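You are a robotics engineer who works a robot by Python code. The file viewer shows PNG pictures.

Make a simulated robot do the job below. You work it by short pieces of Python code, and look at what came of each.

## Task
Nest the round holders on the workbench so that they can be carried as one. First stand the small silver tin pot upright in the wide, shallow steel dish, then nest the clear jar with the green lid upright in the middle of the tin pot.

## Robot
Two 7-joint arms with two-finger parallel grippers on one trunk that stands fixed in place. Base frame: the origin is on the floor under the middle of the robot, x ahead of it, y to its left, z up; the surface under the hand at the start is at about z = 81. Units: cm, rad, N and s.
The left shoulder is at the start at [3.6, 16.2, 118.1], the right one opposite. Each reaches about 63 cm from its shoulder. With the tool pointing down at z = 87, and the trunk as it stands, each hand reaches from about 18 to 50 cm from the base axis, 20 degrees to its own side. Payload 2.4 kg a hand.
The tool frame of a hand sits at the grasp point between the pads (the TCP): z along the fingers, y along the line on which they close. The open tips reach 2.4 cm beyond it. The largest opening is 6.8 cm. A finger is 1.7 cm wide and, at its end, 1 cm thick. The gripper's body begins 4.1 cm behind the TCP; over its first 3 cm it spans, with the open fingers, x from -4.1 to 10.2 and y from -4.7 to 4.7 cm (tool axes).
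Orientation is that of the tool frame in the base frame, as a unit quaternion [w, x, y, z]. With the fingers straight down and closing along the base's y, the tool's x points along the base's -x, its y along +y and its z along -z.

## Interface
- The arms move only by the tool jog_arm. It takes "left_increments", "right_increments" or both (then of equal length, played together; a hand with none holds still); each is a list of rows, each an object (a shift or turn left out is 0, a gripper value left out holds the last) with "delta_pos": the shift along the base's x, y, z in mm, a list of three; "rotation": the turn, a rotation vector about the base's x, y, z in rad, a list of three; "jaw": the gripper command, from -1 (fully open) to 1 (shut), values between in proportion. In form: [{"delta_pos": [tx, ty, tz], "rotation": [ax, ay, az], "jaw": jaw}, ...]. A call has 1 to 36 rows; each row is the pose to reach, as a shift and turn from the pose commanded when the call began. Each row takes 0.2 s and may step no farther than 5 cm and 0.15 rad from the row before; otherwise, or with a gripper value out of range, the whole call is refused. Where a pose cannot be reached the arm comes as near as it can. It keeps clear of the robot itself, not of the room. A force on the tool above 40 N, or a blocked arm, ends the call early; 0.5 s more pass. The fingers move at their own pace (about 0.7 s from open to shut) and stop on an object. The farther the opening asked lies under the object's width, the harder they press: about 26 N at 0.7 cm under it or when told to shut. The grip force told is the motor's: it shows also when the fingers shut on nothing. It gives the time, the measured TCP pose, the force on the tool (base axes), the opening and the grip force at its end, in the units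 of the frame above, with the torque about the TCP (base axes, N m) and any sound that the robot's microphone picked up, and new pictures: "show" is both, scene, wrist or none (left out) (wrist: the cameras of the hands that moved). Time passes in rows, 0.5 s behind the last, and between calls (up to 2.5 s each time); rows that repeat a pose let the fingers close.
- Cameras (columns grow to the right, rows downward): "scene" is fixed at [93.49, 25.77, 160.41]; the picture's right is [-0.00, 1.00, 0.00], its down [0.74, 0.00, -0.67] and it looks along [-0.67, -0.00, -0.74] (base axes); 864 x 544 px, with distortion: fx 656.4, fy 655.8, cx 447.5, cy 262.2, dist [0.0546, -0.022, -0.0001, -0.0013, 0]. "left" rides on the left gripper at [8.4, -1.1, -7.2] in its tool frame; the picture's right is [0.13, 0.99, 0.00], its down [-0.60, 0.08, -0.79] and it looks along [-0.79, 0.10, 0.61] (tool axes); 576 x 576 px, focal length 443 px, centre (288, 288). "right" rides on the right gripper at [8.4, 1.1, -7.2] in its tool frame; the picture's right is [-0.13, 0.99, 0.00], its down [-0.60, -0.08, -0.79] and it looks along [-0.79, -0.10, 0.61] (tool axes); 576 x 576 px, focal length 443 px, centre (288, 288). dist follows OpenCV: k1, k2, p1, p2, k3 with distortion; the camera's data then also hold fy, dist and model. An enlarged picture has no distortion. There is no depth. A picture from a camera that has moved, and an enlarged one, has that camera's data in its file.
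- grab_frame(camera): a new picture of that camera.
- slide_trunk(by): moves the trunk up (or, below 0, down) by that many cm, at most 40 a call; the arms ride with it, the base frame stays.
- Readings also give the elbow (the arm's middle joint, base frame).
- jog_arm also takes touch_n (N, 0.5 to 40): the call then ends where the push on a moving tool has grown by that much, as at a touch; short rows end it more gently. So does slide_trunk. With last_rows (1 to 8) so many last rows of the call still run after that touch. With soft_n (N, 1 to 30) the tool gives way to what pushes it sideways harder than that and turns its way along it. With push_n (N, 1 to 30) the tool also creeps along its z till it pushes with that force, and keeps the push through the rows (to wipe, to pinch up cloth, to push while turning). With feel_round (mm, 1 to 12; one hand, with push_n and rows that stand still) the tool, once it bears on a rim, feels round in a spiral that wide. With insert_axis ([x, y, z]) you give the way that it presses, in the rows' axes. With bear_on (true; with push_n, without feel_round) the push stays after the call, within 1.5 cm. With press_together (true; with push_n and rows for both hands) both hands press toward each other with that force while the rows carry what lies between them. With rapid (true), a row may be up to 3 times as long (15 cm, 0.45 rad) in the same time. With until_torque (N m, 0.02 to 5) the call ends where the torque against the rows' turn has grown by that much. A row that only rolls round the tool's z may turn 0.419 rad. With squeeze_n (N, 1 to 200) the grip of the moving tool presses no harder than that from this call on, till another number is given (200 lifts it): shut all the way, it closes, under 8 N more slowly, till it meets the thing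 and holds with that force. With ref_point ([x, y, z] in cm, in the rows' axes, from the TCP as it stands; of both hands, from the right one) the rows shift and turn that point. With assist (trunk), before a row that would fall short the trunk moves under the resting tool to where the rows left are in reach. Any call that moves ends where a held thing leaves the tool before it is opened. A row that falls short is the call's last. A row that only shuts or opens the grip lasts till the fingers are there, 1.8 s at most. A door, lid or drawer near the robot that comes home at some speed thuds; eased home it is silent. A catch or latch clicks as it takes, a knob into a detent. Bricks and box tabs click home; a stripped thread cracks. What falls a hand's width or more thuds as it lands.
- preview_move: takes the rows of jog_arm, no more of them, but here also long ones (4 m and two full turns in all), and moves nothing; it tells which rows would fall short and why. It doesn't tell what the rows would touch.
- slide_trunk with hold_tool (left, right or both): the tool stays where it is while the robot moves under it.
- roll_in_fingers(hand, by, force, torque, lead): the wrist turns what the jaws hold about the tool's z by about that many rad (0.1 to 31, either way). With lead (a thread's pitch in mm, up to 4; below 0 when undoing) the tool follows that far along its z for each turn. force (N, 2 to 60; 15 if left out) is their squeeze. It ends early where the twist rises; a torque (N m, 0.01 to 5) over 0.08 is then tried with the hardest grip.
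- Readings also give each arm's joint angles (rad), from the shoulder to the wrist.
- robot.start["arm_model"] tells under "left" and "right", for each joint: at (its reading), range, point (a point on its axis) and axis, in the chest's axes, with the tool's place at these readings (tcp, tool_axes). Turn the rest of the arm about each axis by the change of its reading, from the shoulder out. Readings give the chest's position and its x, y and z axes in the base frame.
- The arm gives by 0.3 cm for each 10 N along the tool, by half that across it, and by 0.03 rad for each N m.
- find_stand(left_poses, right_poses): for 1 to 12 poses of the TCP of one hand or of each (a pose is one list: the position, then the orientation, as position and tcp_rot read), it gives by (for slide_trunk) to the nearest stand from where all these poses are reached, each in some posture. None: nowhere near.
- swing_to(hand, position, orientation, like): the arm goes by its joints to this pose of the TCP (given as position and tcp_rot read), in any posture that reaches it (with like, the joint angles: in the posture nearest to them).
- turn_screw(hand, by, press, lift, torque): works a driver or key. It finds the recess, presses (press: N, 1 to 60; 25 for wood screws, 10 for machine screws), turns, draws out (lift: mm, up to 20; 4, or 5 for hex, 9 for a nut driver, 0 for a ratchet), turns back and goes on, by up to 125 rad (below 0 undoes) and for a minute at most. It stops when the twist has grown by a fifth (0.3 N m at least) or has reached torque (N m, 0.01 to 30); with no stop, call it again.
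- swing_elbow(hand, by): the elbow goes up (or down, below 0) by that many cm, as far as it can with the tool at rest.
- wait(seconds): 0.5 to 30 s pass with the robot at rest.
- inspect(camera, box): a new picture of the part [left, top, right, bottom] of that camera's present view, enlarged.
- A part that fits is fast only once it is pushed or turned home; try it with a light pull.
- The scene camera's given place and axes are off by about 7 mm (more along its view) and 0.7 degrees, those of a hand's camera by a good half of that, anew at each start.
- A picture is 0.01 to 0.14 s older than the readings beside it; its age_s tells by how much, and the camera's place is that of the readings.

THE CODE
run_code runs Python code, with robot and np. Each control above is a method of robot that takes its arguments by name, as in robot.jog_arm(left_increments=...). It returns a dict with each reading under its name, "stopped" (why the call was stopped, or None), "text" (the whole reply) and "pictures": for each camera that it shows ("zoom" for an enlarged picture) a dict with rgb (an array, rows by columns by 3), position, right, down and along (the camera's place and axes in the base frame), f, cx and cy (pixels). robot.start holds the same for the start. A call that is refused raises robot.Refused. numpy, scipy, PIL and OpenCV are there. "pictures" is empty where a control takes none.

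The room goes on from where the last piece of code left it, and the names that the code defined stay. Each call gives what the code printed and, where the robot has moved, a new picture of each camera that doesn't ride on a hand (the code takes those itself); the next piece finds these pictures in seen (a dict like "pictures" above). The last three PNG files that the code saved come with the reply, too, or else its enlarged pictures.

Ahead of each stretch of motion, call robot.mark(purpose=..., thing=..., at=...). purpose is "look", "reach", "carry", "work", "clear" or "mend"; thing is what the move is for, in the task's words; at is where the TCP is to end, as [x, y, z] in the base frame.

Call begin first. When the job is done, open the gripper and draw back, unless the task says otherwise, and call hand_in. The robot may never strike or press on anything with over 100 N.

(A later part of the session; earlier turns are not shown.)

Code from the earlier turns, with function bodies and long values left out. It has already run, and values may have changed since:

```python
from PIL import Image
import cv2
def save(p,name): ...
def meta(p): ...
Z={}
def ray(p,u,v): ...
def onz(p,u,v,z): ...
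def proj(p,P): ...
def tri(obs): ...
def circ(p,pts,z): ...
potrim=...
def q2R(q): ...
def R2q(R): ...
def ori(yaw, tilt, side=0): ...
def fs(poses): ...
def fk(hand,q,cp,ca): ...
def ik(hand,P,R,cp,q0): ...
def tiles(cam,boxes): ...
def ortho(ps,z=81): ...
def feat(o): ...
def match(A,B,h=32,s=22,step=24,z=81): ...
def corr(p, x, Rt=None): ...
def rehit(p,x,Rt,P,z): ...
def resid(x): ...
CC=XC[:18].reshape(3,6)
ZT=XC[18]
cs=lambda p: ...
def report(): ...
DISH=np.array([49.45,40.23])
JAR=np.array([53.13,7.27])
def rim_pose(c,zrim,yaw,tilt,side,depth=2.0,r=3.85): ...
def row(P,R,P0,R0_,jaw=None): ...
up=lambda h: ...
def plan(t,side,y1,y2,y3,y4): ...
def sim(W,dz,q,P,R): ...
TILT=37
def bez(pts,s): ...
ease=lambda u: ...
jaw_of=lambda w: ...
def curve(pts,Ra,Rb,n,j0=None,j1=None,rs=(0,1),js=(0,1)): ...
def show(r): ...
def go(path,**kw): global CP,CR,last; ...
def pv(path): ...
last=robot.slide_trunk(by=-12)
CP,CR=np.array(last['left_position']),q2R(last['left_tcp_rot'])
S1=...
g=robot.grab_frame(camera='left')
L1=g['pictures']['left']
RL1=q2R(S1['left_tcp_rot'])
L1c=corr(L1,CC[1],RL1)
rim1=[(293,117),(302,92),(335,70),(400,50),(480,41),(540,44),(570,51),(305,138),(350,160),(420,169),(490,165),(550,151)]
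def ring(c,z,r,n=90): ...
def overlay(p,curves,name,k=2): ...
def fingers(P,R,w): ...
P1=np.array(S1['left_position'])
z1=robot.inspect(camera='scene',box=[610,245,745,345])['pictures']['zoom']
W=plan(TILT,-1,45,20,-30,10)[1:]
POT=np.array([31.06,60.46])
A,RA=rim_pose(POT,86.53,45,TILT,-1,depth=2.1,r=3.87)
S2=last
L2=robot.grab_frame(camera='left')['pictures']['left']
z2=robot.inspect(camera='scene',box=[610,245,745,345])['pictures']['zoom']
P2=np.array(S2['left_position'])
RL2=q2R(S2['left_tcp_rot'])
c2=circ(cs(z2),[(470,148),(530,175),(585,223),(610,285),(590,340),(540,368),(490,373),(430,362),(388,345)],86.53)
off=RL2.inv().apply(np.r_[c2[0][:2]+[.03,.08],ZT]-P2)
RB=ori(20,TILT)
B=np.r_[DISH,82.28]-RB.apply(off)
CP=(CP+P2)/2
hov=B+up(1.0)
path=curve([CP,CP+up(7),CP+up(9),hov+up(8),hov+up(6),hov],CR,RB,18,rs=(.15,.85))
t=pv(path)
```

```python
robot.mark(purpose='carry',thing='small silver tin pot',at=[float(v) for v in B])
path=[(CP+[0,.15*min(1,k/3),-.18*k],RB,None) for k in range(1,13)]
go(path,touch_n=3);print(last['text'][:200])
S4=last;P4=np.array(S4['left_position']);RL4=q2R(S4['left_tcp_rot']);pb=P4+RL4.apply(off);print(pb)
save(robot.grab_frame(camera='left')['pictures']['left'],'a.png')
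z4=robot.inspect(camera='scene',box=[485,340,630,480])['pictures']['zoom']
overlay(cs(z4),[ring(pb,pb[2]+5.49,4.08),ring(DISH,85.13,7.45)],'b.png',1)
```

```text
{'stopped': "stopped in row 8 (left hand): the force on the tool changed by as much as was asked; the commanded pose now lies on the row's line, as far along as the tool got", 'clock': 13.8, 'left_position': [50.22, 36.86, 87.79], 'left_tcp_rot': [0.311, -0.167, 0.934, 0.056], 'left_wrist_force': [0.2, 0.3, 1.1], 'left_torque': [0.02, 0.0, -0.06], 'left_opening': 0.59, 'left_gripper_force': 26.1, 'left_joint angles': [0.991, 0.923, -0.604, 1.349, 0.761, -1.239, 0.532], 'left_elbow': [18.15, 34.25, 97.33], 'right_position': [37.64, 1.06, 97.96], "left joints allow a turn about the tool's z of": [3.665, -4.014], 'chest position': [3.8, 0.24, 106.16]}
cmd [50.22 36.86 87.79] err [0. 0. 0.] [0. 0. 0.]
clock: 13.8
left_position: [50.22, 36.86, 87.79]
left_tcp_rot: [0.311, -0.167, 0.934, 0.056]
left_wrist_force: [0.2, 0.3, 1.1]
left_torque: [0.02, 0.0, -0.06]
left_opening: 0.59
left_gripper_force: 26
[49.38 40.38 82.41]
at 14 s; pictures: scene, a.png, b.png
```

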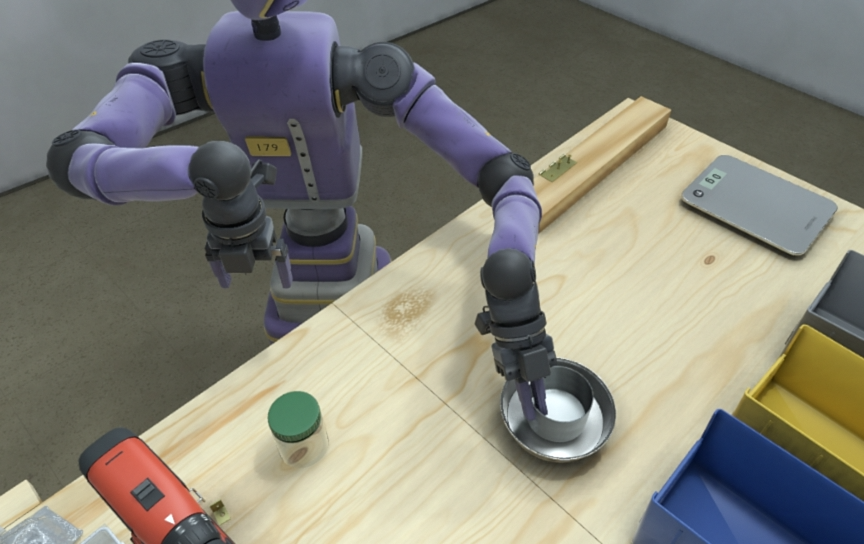

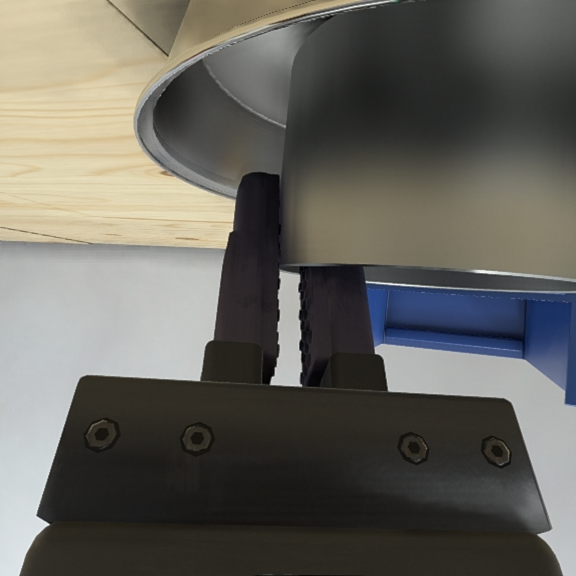

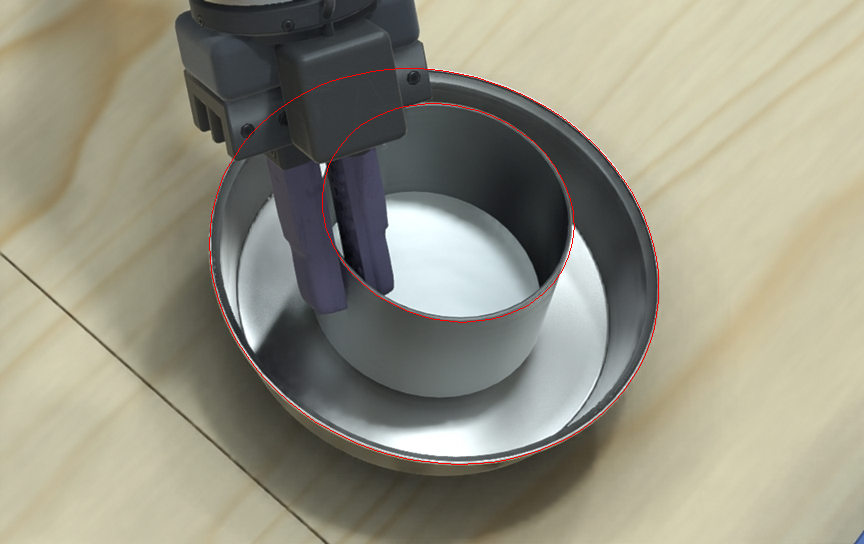

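```python
RC=ori(-28,TILT);Cg=np.r_[JAR,89.0]-RC.apply([0,0,1.4]);preC=Cg-RC.apply([0,0,3.8])
j=jaw_of(2.4)
top=CP+up(4)
pathB=curve([CP,CP+up(7),CP+up(9),preC+[-1,6,4],preC],CR,RC,18,j,-1,rs=(.2,.95),js=(.3,.7))
for P,R,jj in pathB: print(P,round(jj,2),end=' ')
t=pv(pathB);print(t)
if t.startswith('every row'):
    robot.mark(purpose='clear',thing='small silver tin pot',at=[float(v) for v in CP])
    go([(CP,CR,j)])
    if last['left_opening']>2:
        robot.mark(purpose='reach',thing='clear jar with the green lid',at=[float(v) for v in Cg])
        go(pathB);S5=last;P5=np.array(S5['left_position']);RL5=q2R(S5['left_tcp_rot'])
        L5=robot.grab_frame(camera='left')['pictures']['left'];L5c=corr(L5,CC[1],RL5)
        overlay(L5c,[ring(JAR,89.65,3.03)]+fingers(P5,RL5,6.8),'a.png')
        z5=robot.inspect(camera='scene',box=[225,355,375,485])['pictures']['zoom']
        overlay(cs(z5),[ring(JAR,89.65,3.03)]+fingers(P5,RL5,6.8),'b.png',1)
        z5d=robot.inspect(camera='scene',box=[495,350,625,470])['pictures']['zoom'];save(z5d,'c.png')
```

```text
[50.22 36.86 88.09] 0.29 [50.22 36.85 88.94] 0.29 [50.22 36.78 90.28] 0.29 [50.2  36.39 91.98] 0.29 [50.16 35.16 93.65] 0.29 [50.1  33.09 94.78] 0.19 [50.04 30.59 95.43] 0.01 [49.98 27.9  95.78] -0.17 [49.94 25.12 95.92] -0.35 [49.91 22.33 95.9 ] -0.53 [49.9  19.61 95.75] -0.71 [49.92 17.05 95.49] -0.89 [49.96 14.7  95.13] -1.0 [50.03 12.66 94.69] -1.0 [50.13 10.98 94.2 ] -1.0 [50.23  9.74 93.7 ] -1.0 [50.33  8.99 93.31] -1.0 [50.37  8.74 93.15] -1.0 every row is in reach
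{'stopped': None, 'clock': 14.4, 'left_position': [50.19, 36.86, 87.76], 'left_tcp_rot': [0.311, -0.167, 0.934, 0.056], 'left_wrist_force': [-0.1, -0.1, -0.2], 'left_mean force': [0.25, 0.29, 0.56], 'left_torque': [-0.03, 0.0, -0.02], 'left_opening': 2.4, 'left_gripper_force': 0.1, 'left_joint angles': [0.99, 0.925, -0.604, 1.349, 0.763, -1.241, 0.532], 'left_elbow': [18.15, 34.25, 97.33], 'right_position': [37.63, 1.04, 97.97], "left joints allow a turn about the tool's z of": [3.665, -4.014], 'chest position': [3.81, 0.24, 106.16]}
cmd [50.22 36.86 87.79] err [-0.03  0.   -0.03] [0. 0. 0.]
{'stopped': None, 'clock': 18.5, 'left_position': [50.19, 8.62, 93.08], 'left_tcp_rot': [0.308, 0.233, 0.919, -0.078], 'left_wrist_force': [-0.5, 0.2, -0.5], 'left_torque': [-0.02, 0.03, 0.03], 'left_opening': 6.81, 'left_gripper_force': 0.0, 'left_joint angles': [1.211, 0.508, -0.796, 1.606, 0.913, -1.435, 0.281], 'left_elbow': [25.29, 26.3, 97.59], 'right_position': [37.63, 1.02, 97.97], "left joints allow a turn about the tool's z of": [3.491, -3.665], 'chest position': [3.93, 0.1, 106.15]}
cmd [50.37  8.74 93.15] err [-0.18 -0.12 -0.07] [-0.02 -0.05 -0.45]
at 18 s; pictures: scene, a.png, b.png, c.png
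```

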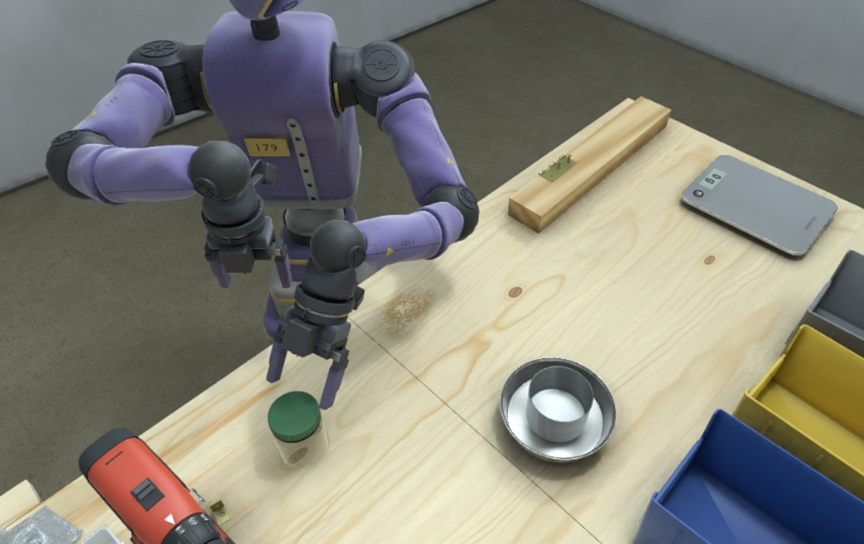

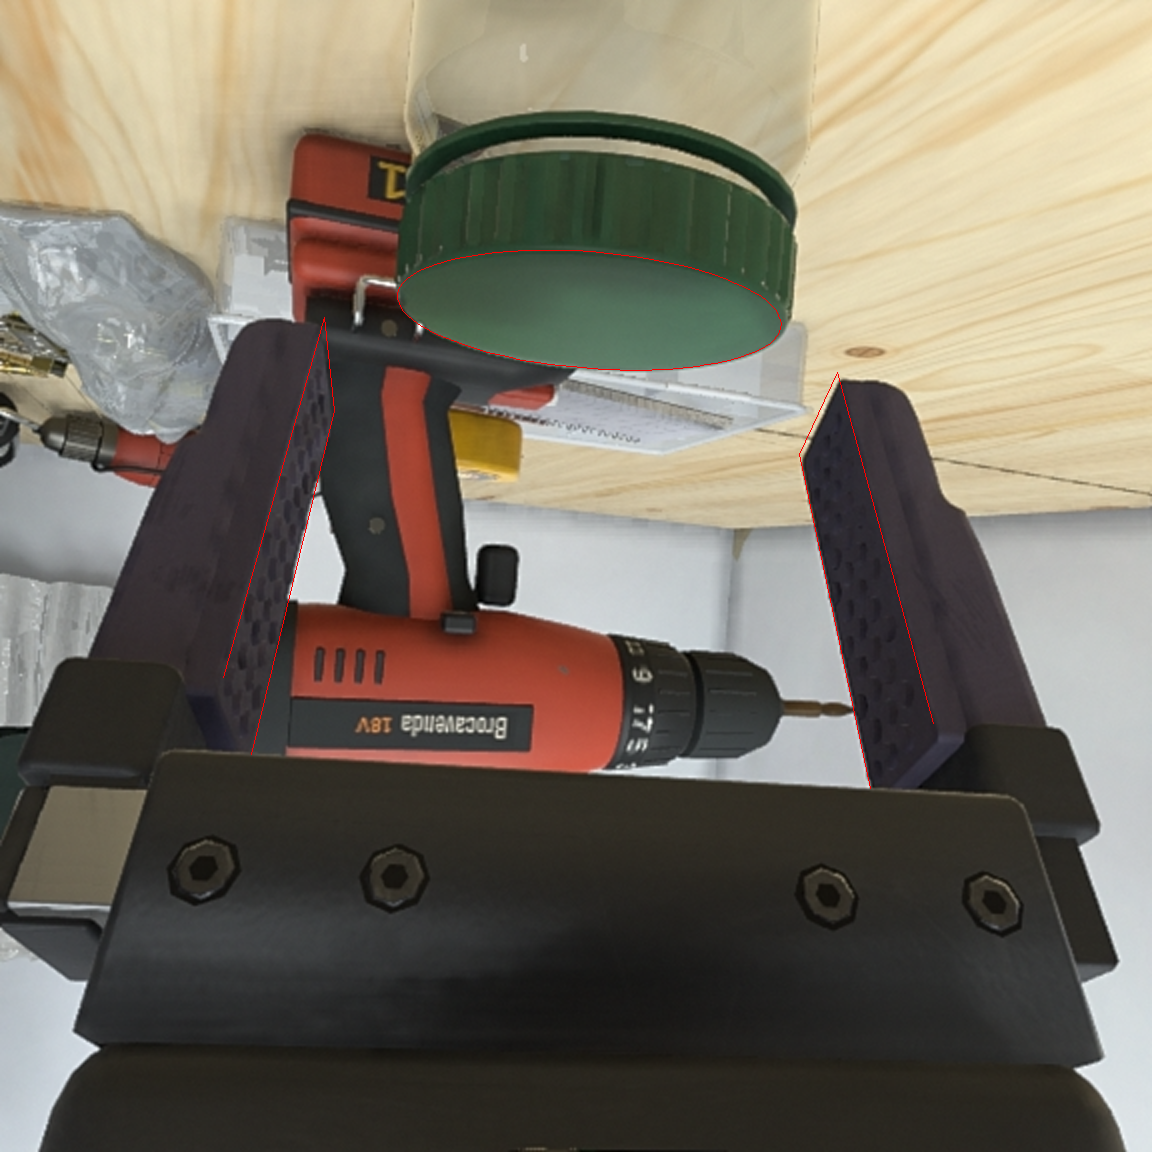

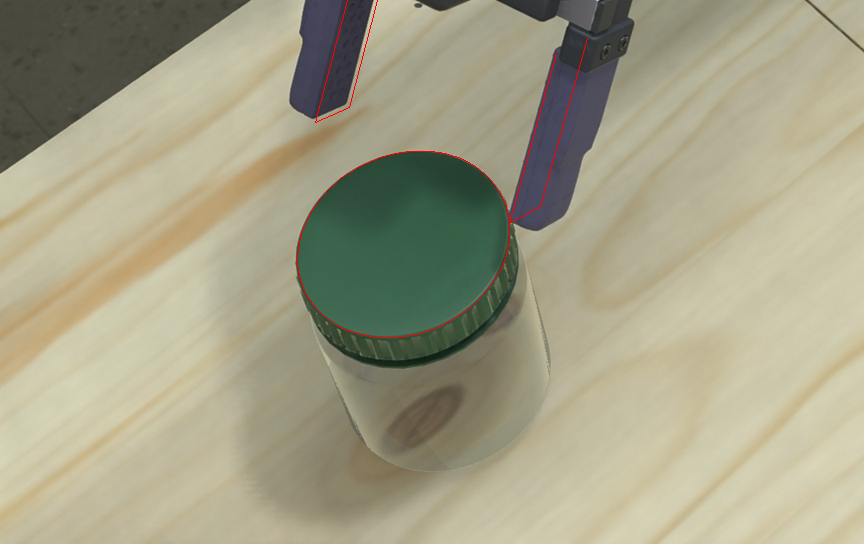

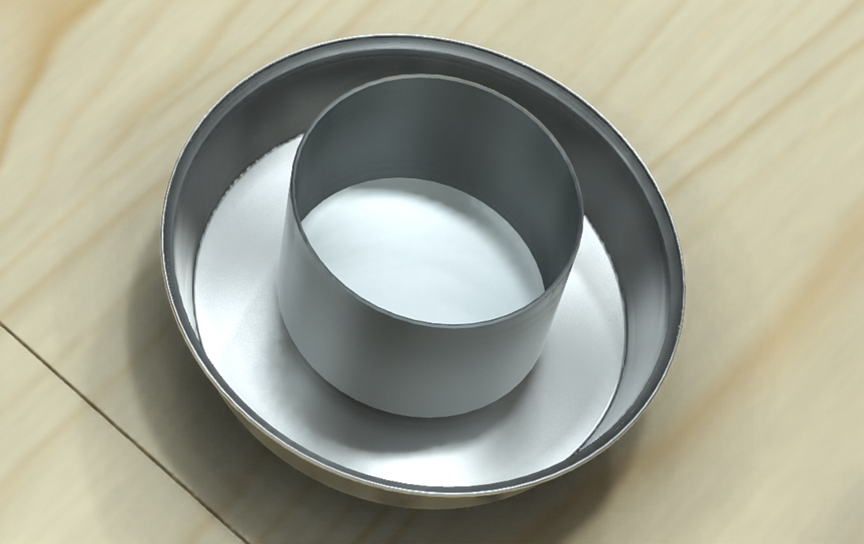

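```python
L5b=robot.grab_frame(camera='left')['pictures']['left'];drift=L5b['position']-L5['position'];print('drift',drift)
pr=[(291,185),(303,135),(345,93),(415,74),(480,85),(540,122),(573,168),(583,215),(572,265),(530,308),(450,328),(380,312),(325,270),(299,225)]
for z in(87.7,87.8,87.9):print(z,circ(cs(z5d),pr,z))
CP=CP+0.4*(P5+drift-CP)
Cg=np.r_[JAR,89.05]-RC.apply([0,0,1.3])
robot.mark(purpose='reach',thing='clear jar with the green lid',at=[float(v) for v in Cg])
go(curve([CP,Cg-RC.apply([0,0,2.5]),Cg],CR,RC,7),touch_n=4)
e=RC.inv().apply(np.array(last['left_position'])-Cg);print(e)
if not last['stopped'] and np.abs(e).max()<.3:
    go([(CP,CR,1)],squeeze_n=20)
S6=last;P6=np.array(S6['left_position']);RL6=q2R(S6['left_tcp_rot'])
L6=robot.grab_frame(camera='left')['pictures']['left'];L6c=corr(L6,CC[1],RL6)
overlay(L6c,[ring(JAR,89.65,3.03)],'a.png')
z6=robot.inspect(camera='scene',box=[225,355,375,485])['pictures']['zoom']
overlay(cs(z6),[ring(JAR,89.65,3.03),ring(JAR,81.42,3.18)],'b.png',1)
```

```text
drift [0. 0. 0.]
87.7 (array([49.21, 40.38,  4.09]), np.float64(0.04))
87.8 (array([49.28, 40.36,  4.08]), np.float64(0.04))
87.9 (array([49.34, 40.34,  4.08]), np.float64(0.04))
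{'stopped': None, 'clock': 21.1, 'left_position': [52.6, 7.73, 90.12], 'left_tcp_rot': [0.308, 0.233, 0.919, -0.078], 'left_wrist_force': [0.2, 0.0, -0.5], 'left_torque': [-0.03, -0.04, 0.02], 'left_opening': 6.81, 'left_gripper_force': 0.1, 'left_joint angles': [1.199, 0.431, -0.829, 1.433, 0.867, -1.323, 0.209], 'left_elbow': [26.0, 24.62, 96.49], 'right_position': [37.63, 1.01, 97.96], "left joints allow a turn about the tool's z of": [3.316, -3.665], 'chest position': [3.95, 0.09, 106.15]}
cmd [52.44  7.64 90.09] err [0.16 0.09 0.03] [-0.02 -0.05 -0.45]
[-0.1   0.16  0.03]
{'stopped': None, 'clock': 21.9, 'left_position': [52.58, 7.71, 90.14], 'left_tcp_rot': [0.311, 0.231, 0.918, -0.079], 'left_wrist_force': [0.3, 0.3, 0.1], 'left_mean force': [0.46, 0.0, -0.15], 'left_torque': [0.0, 0.03, 0.0], 'left_opening': 6.07, 'left_gripper_force': 16.9, 'left_joint angles': [1.196, 0.433, -0.829, 1.438, 0.864, -1.319, 0.211], 'left_elbow': [26.0, 24.62, 96.49], 'right_position': [37.62, 1.01, 97.97], "left joints allow a turn about the tool's z of": [3.316, -3.665], 'chest position': [3.94, 0.09, 106.15]}
cmd [52.44  7.64 90.09] err [0.14 0.07 0.05] [-0.28 -0.36 -0.27]
at 22 s; pictures: scene, a.png, b.png
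```

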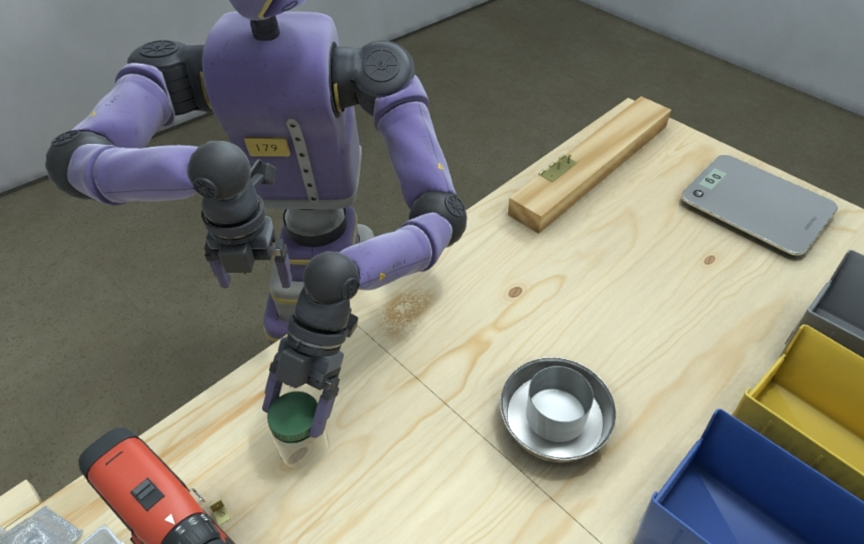

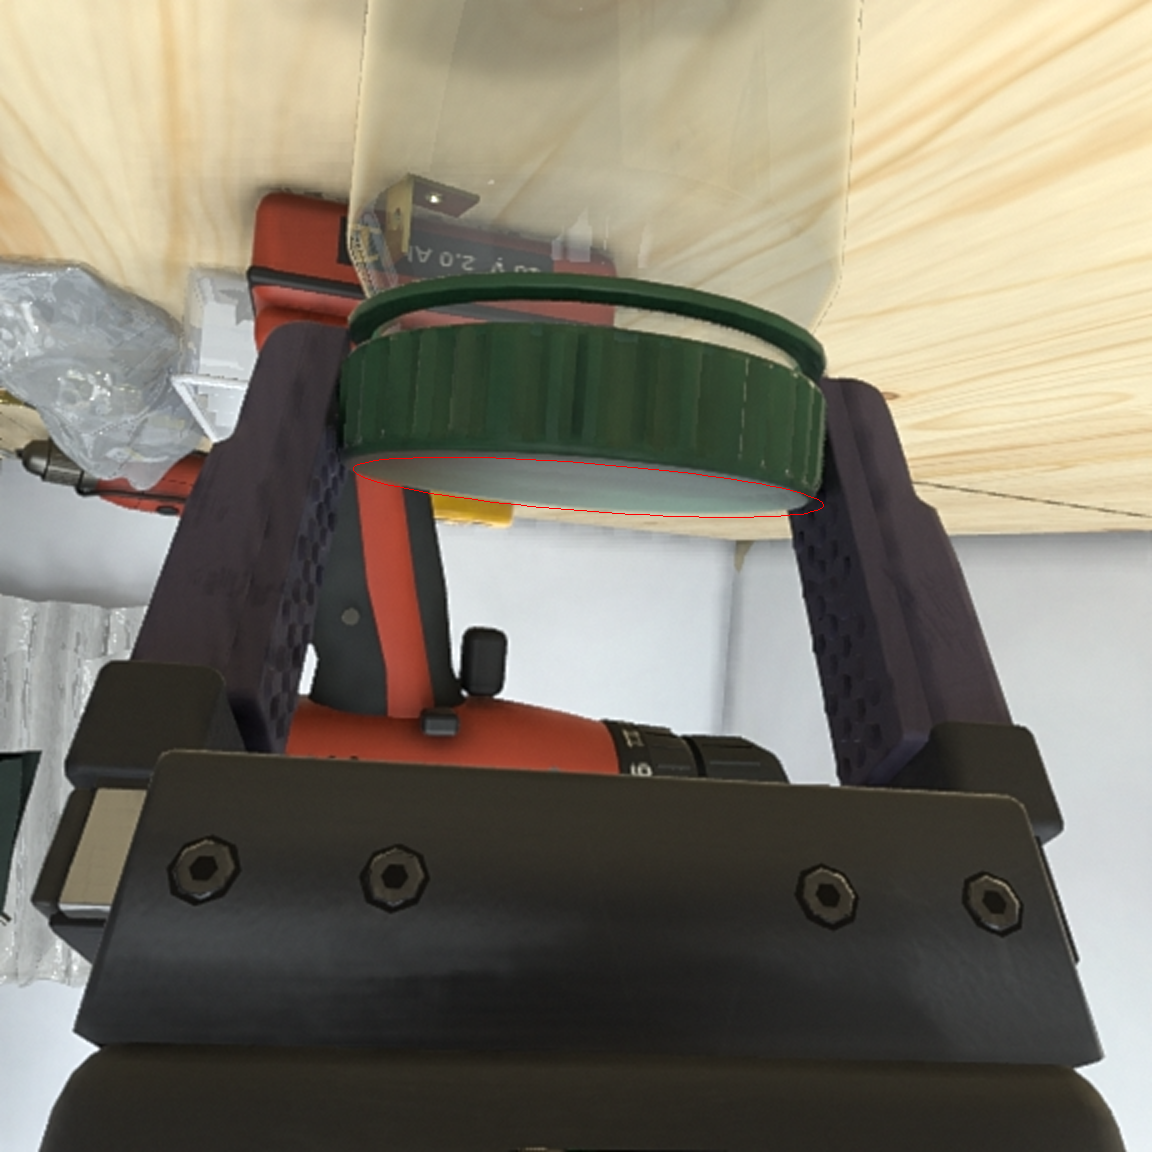

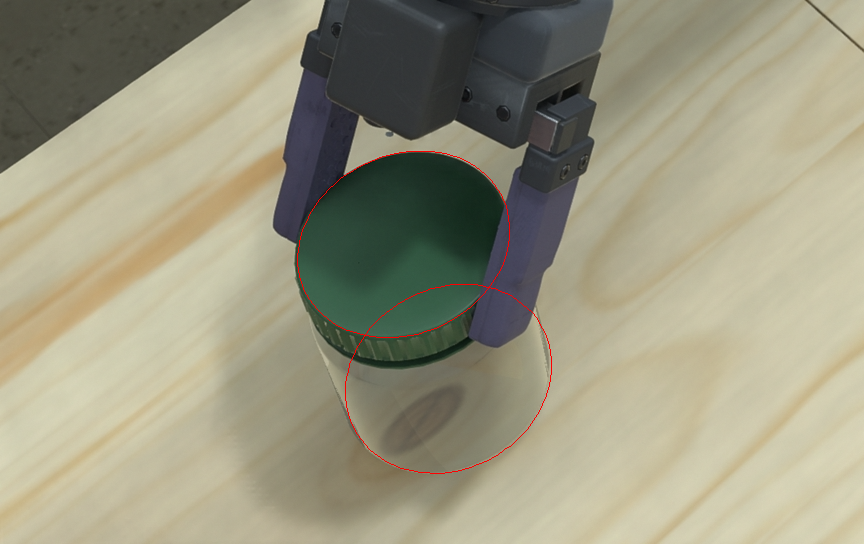

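```python
POT2=np.array([49.3,40.37])
offJ=RL6.inv().apply(np.r_[JAR+[0,-.03],ZT]-P6);axJ=RL6.inv().apply([0,0,1]);print(offJ)
RE=ori(0,TILT+.2);E=np.r_[POT2,82.55]-RE.apply(offJ);print(E,RE.apply(axJ)*57.3)
CP=CP+.6*(P6-CP)
hovJ=E+up(6.5)
path=curve([CP,CP+up(8),CP+[-1,3,13],hovJ+[0,-3,4],hovJ+up(2.5),hovJ],CR,RE,20,rs=(.15,.85))
for P,R,j in path: print(P+R.apply(offJ),end=' ')
t=pv(path+[(E,RE,None)]);print(t)
if t.startswith('every row'):
    robot.mark(purpose='carry',thing='clear jar with the green lid',at=[float(v) for v in E])
    go(path);S7=last;P7=np.array(S7['left_position']);RL7=q2R(S7['left_tcp_rot']);jbp=P7+RL7.apply(offJ);jt=jbp+RL7.apply(axJ)*8.61;print(jbp,jt)
    L7=robot.grab_frame(camera='left')['pictures']['left'];L7c=corr(L7,CC[1],RL7)
    overlay(L7c,[ring(jt,jt[2],3.03)],'a.png')
    z7=robot.inspect(camera='scene',box=[485,330,650,475])['pictures']['zoom']
    overlay(cs(z7),[ring(jt,jt[2],3.03),ring(jbp,jbp[2]+.38,3.18),ring(POT2,87.8,4.08)],'b.png',1);save(z7,'c.png')
```

```text
[ 4.97 -0.14  7.66]
[48.63 40.51 91.65] [ 0.25 -0.08 57.3 ]
[53.02  7.26 81.3 ] [53.01  7.29 82.13] [52.98  7.43 83.43] [52.89  7.88 85.09] [52.71  8.94 86.89] [52.46 10.7  88.49] [52.15 13.   89.74] [51.81 15.65 90.66] [51.47 18.51 91.32] [51.14 21.47 91.76] [50.81 24.46 92.03] [50.5  27.4  92.14] [50.21 30.22 92.12] [49.95 32.85 91.98] [49.72 35.23 91.72] [49.54 37.29 91.34] [49.4  38.93 90.81] [49.32 40.01 90.08] [49.3  40.35 89.34] [49.3  40.37 89.05] every row is in reach
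{'stopped': None, 'clock': 26.7, 'left_position': [48.55, 40.68, 98.08], 'left_tcp_rot': [0.32, 0.002, 0.947, -0.001], 'left_wrist_force': [0.7, -0.2, 1.2], 'left_torque': [0.03, 0.0, -0.06], 'left_opening': 6.07, 'left_gripper_force': 17.9, 'left_joint angles': [1.236, 1.014, -0.461, 1.192, 1.091, -1.44, -0.101], 'left_elbow': [18.39, 36.1, 101.89], 'right_position': [37.63, 1.04, 97.97], "left joints allow a turn about the tool's z of": [2.967, -4.189], 'chest position': [3.81, 0.3, 106.16]}
cmd [48.63 40.51 98.15] err [-0.08  0.17 -0.07] [-0.04 -0.14 -0.25]
[49.24 40.53 88.98] [49.26 40.52 97.59]
at 27 s; pictures: scene, a.png, b.png, c.png
```

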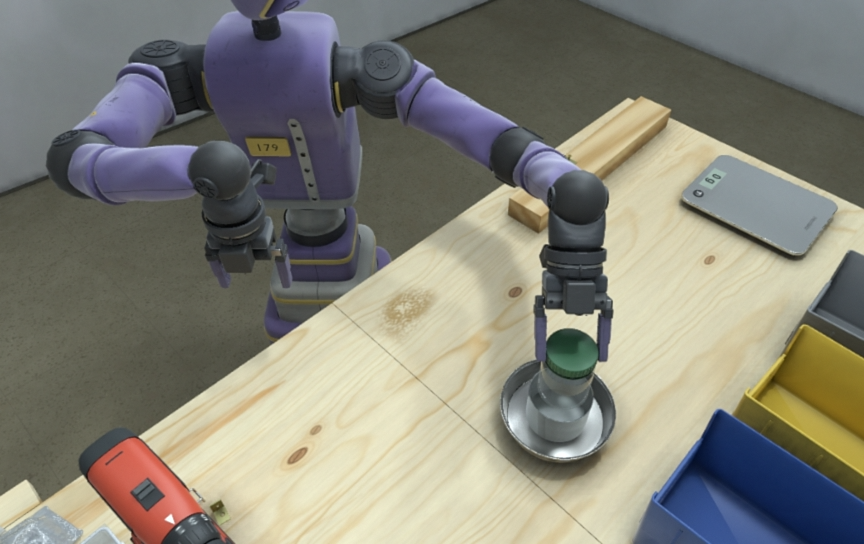

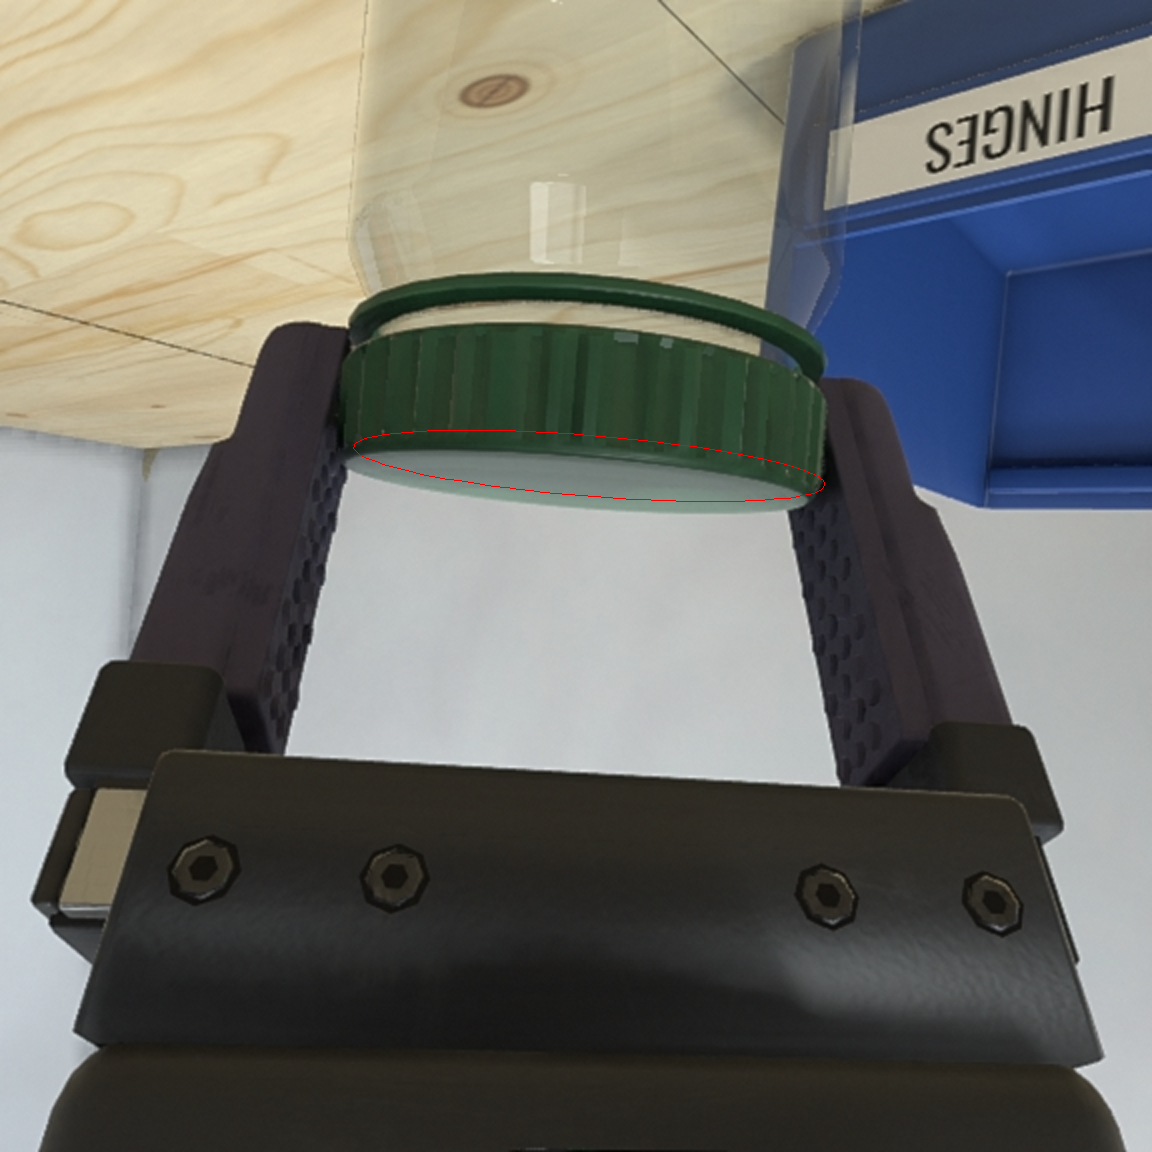

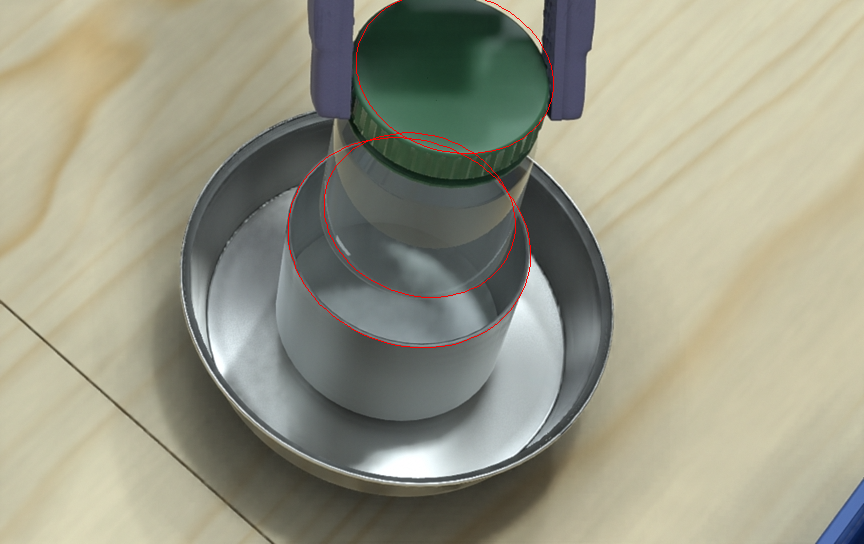

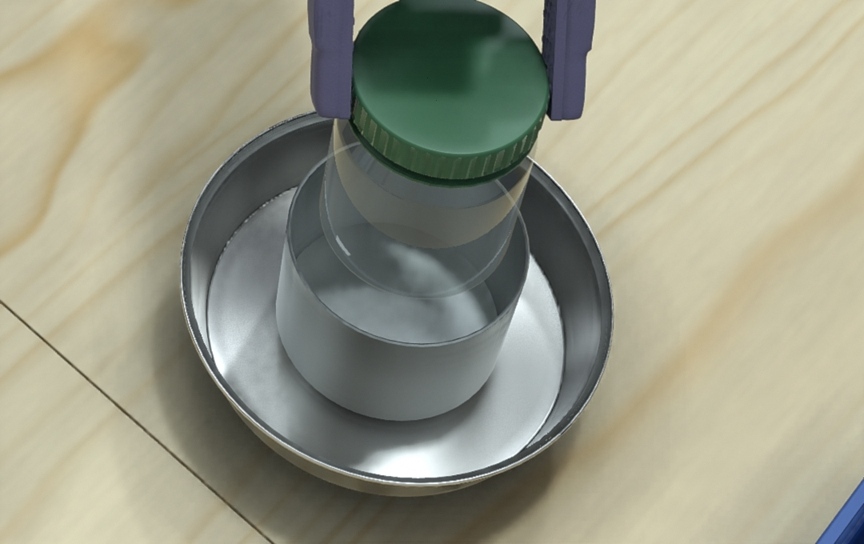

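```python
robot.mark(purpose='carry',thing='clear jar with the green lid',at=[float(v) for v in E])
ds=np.cumsum([.25]+[.5]*10+[.35,.25]+[.16]*9)
path=[(CP+[.03*min(1,d),0,-d],RE,None) for d in ds]
go(path,touch_n=3)
S8=last;P8=np.array(S8['left_position']);RL8=q2R(S8['left_tcp_rot']);jbp=P8+RL8.apply(offJ);jt=jbp+RL8.apply(axJ)*8.61;print(jbp,jt)
L8=robot.grab_frame(camera='left')['pictures']['left'];L8c=corr(L8,CC[1],RL8)
overlay(L8c,[ring(jt,jt[2],3.03),ring(POT2,87.8,4.08)],'a.png')
z8=robot.inspect(camera='scene',box=[485,330,650,475])['pictures']['zoom']
overlay(cs(z8),[ring(jt,jt[2],3.03),ring(POT2,87.8,4.08)],'b.png',1)
```

```text
{'stopped': "stopped in row 18 (left hand): the force on the tool changed by as much as was asked; the commanded pose now lies on the row's line, as far along as the tool got", 'clock': 30.8, 'left_position': [48.6, 40.57, 92.02], 'left_tcp_rot': [0.32, 0.001, 0.947, -0.001], 'left_wrist_force': [-0.4, -0.9, 0.7], 'left_torque': [0.01, 0.02, 0.04], 'left_opening': 6.07, 'left_gripper_force': 17.5, 'left_joint angles': [1.038, 1.049, -0.489, 1.222, 1.143, -1.237, -0.086], 'left_elbow': [17.04, 36.27, 99.55], 'right_position': [37.63, 1.04, 97.96], "left joints allow a turn about the tool's z of": [2.967, -4.363], 'chest position': [3.79, 0.28, 106.13]}
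cmd [48.6  40.57 92.02] err [0. 0. 0.] [0. 0. 0.]
[49.29 40.42 82.92] [49.31 40.41 91.53]
at 31 s; pictures: scene, a.png, b.png
```

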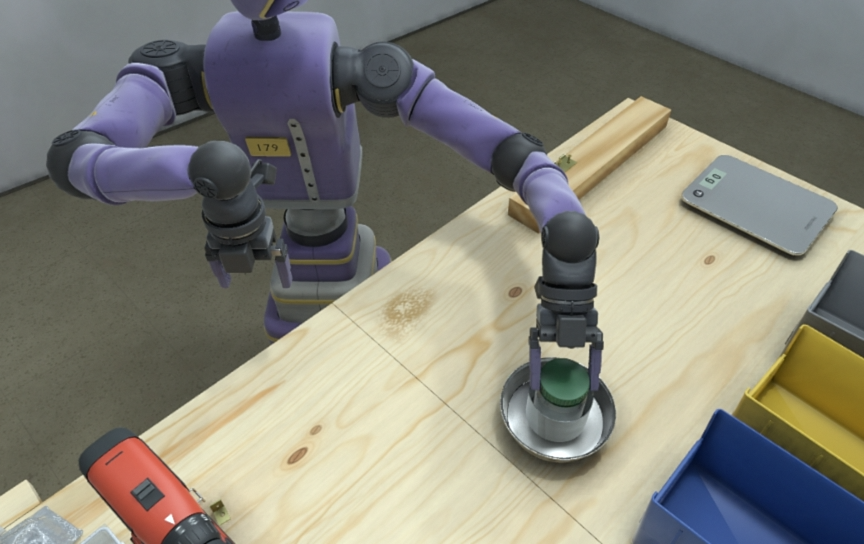

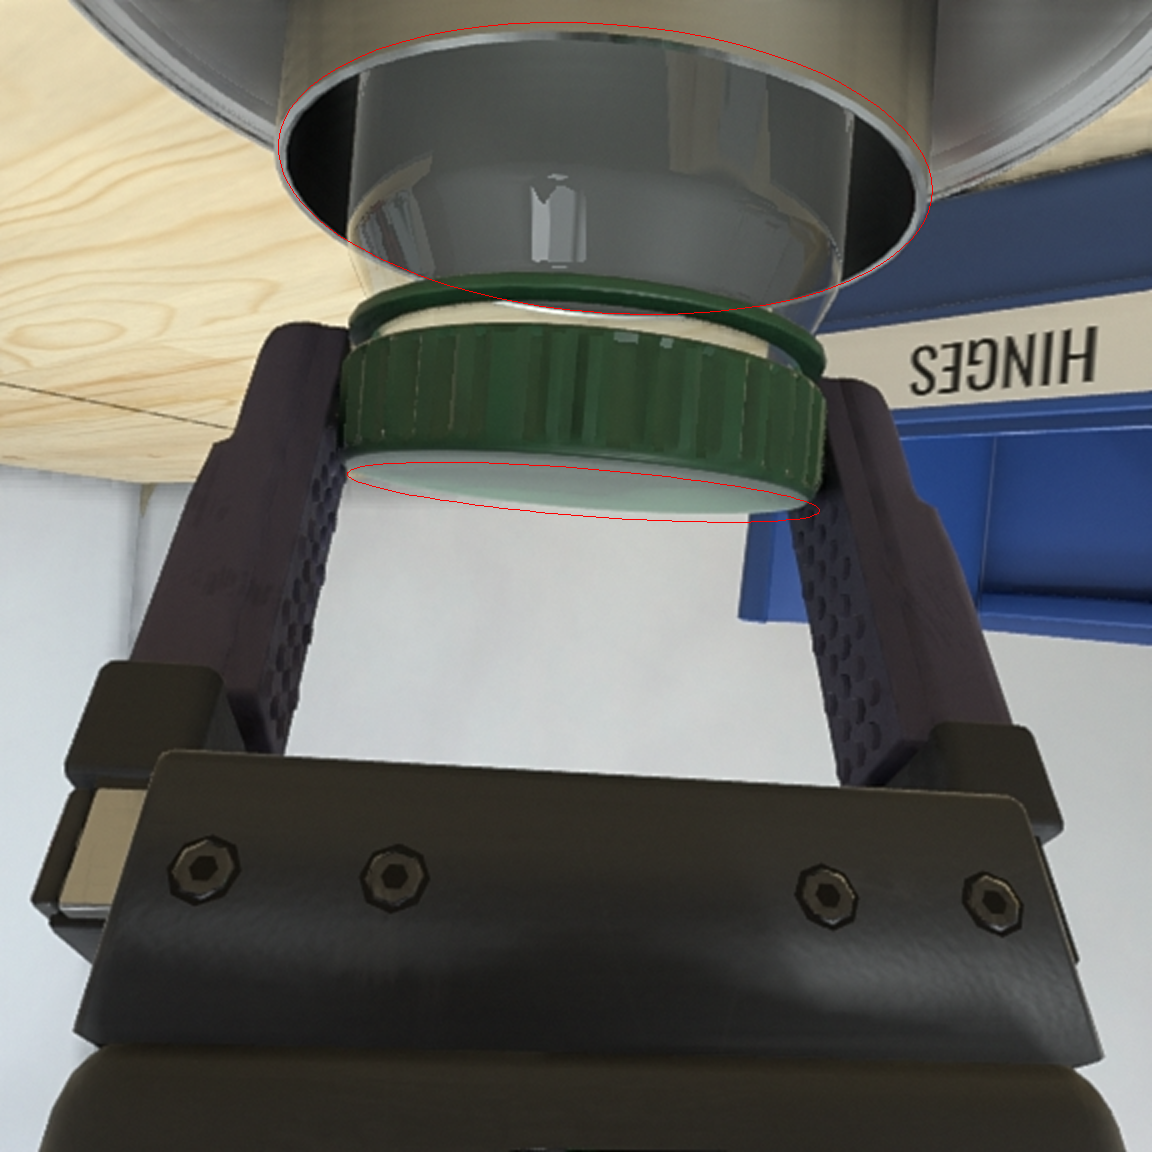

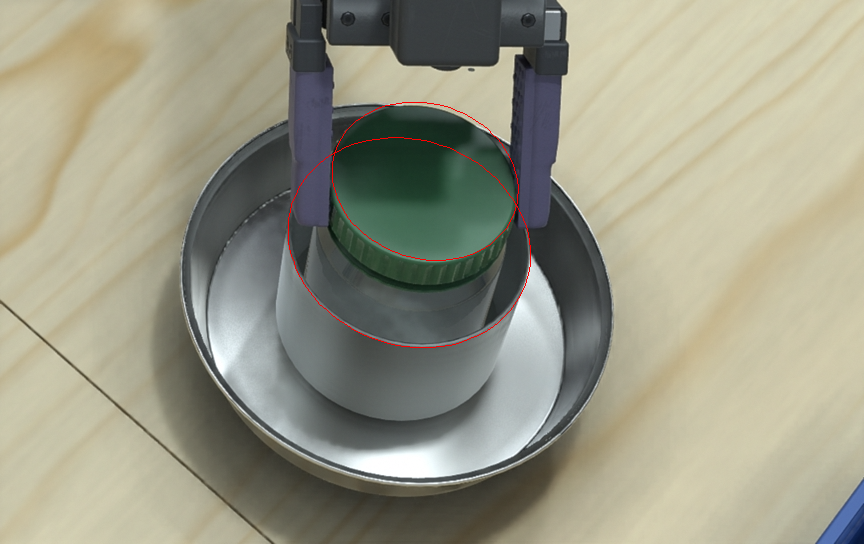

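```python
end=CP+[-9,0,12]
path=curve([CP,CP-RE.apply([0,0,6]),end],CR,CR,9)
t=pv(path);print(t)
if t.startswith('every row'):
    robot.mark(purpose='clear',thing='clear jar with the green lid',at=[float(v) for v in end])
    go([(CP,CR,-1)]);print([l for l in last['text'].split('\n') if 'sound' in l or 'heard' in l])
    if last['left_opening']>6.7: go(path)
z9=robot.inspect(camera='scene',box=[490,340,630,475])['pictures']['zoom'];save(z9,'a.png')
overlay(cs(z9),[ring(POT2,91.35,3.03),ring(POT2,87.85,4.08),ring(DISH,85.13,7.45)],'b.png',1)
```

```text
every row is in reach
{'stopped': None, 'clock': 31.4, 'left_position': [48.62, 40.45, 92.09], 'left_tcp_rot': [0.319, 0.001, 0.948, -0.002], 'left_wrist_force': [0.6, 0.2, 0.1], 'left_mean force': [0.13, -0.08, 0.59], 'left_torque': [-0.02, 0.01, -0.01], 'left_opening': 6.81, 'left_gripper_force': 0.1, 'left_joint angles': [1.044, 1.044, -0.489, 1.216, 1.141, -1.239, -0.087], 'left_elbow': [16.97, 36.37, 99.58], 'right_position': [37.63, 1.04, 97.97], "left joints allow a turn about the tool's z of": [2.967, -4.363], 'chest position': [3.81, 0.3, 106.13]}
cmd [48.6  40.57 92.02] err [ 0.02 -0.12  0.07] [-0.11  0.15 -0.04]
[]
{'stopped': None, 'clock': 33.7, 'left_position': [39.45, 40.41, 104.11], 'left_tcp_rot': [0.319, 0.001, 0.948, -0.002], 'left_wrist_force': [-0.1, -0.4, -0.4], 'left_torque': [-0.02, 0.0, 0.0], 'left_opening': 6.81, 'left_gripper_force': 0.1, 'left_joint angles': [1.047, 1.396, -0.304, 1.613, 1.405, -1.541, 0.089], 'left_elbow': [10.63, 39.74, 104.86], 'right_position': [37.63, 1.04, 97.96], "left joints allow a turn about the tool's z of": [2.967, -3.142], 'chest position': [3.68, 0.21, 106.15]}
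cmd [ 39.6   40.57 104.02] err [-0.15 -0.16  0.09] [-0.11  0.15 -0.04]
at 34 s; pictures: scene, a.png, b.png
```

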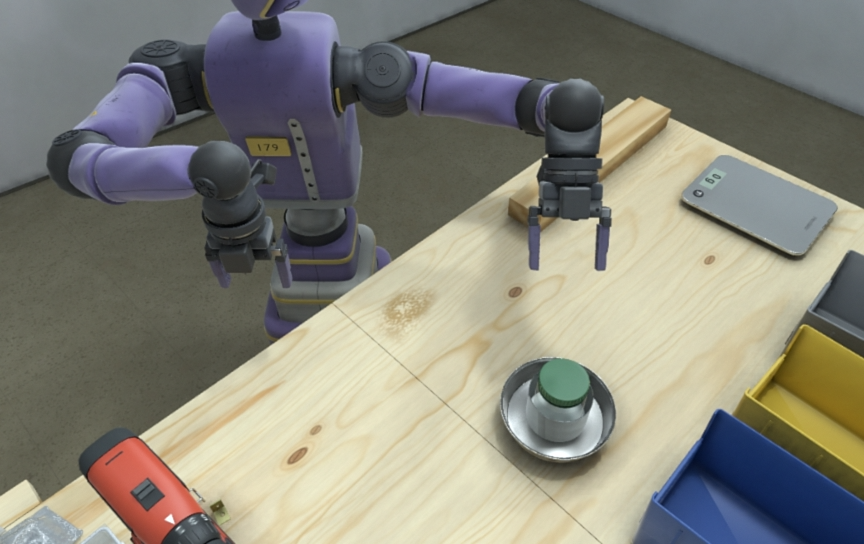

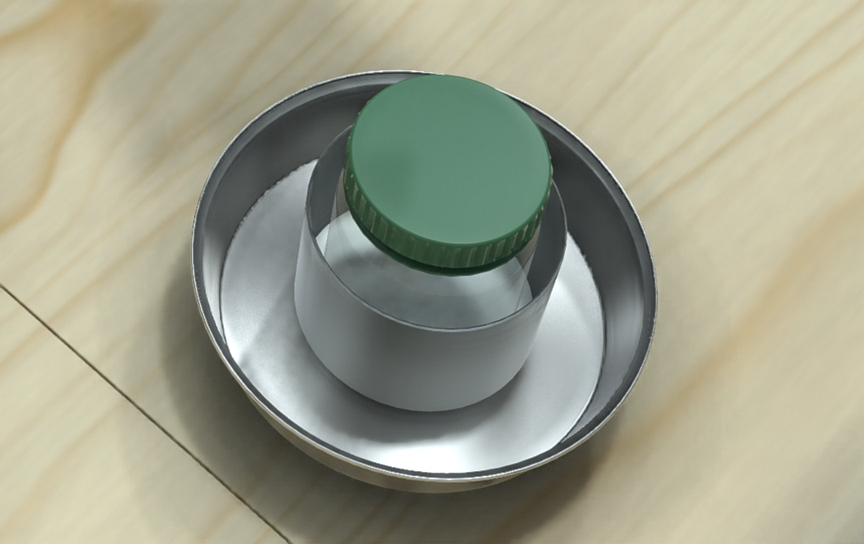

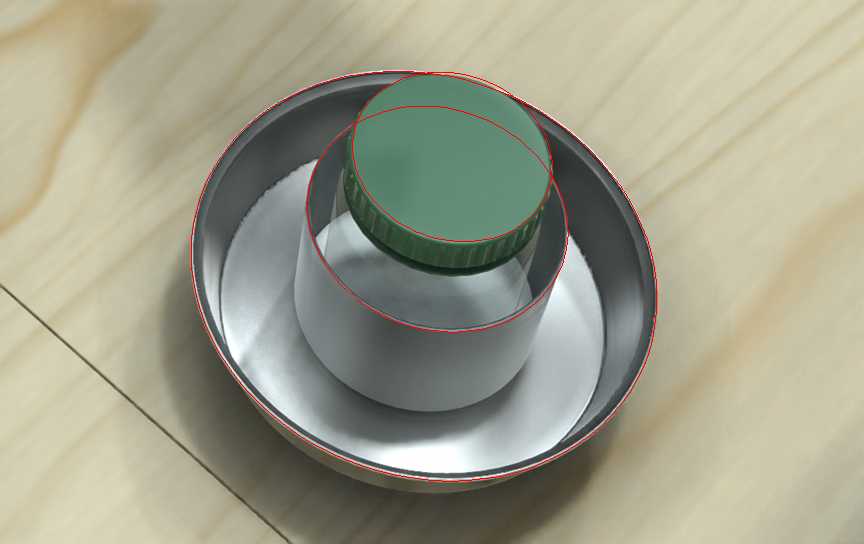

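Request:
hand_in()

```text
Handed in.
```

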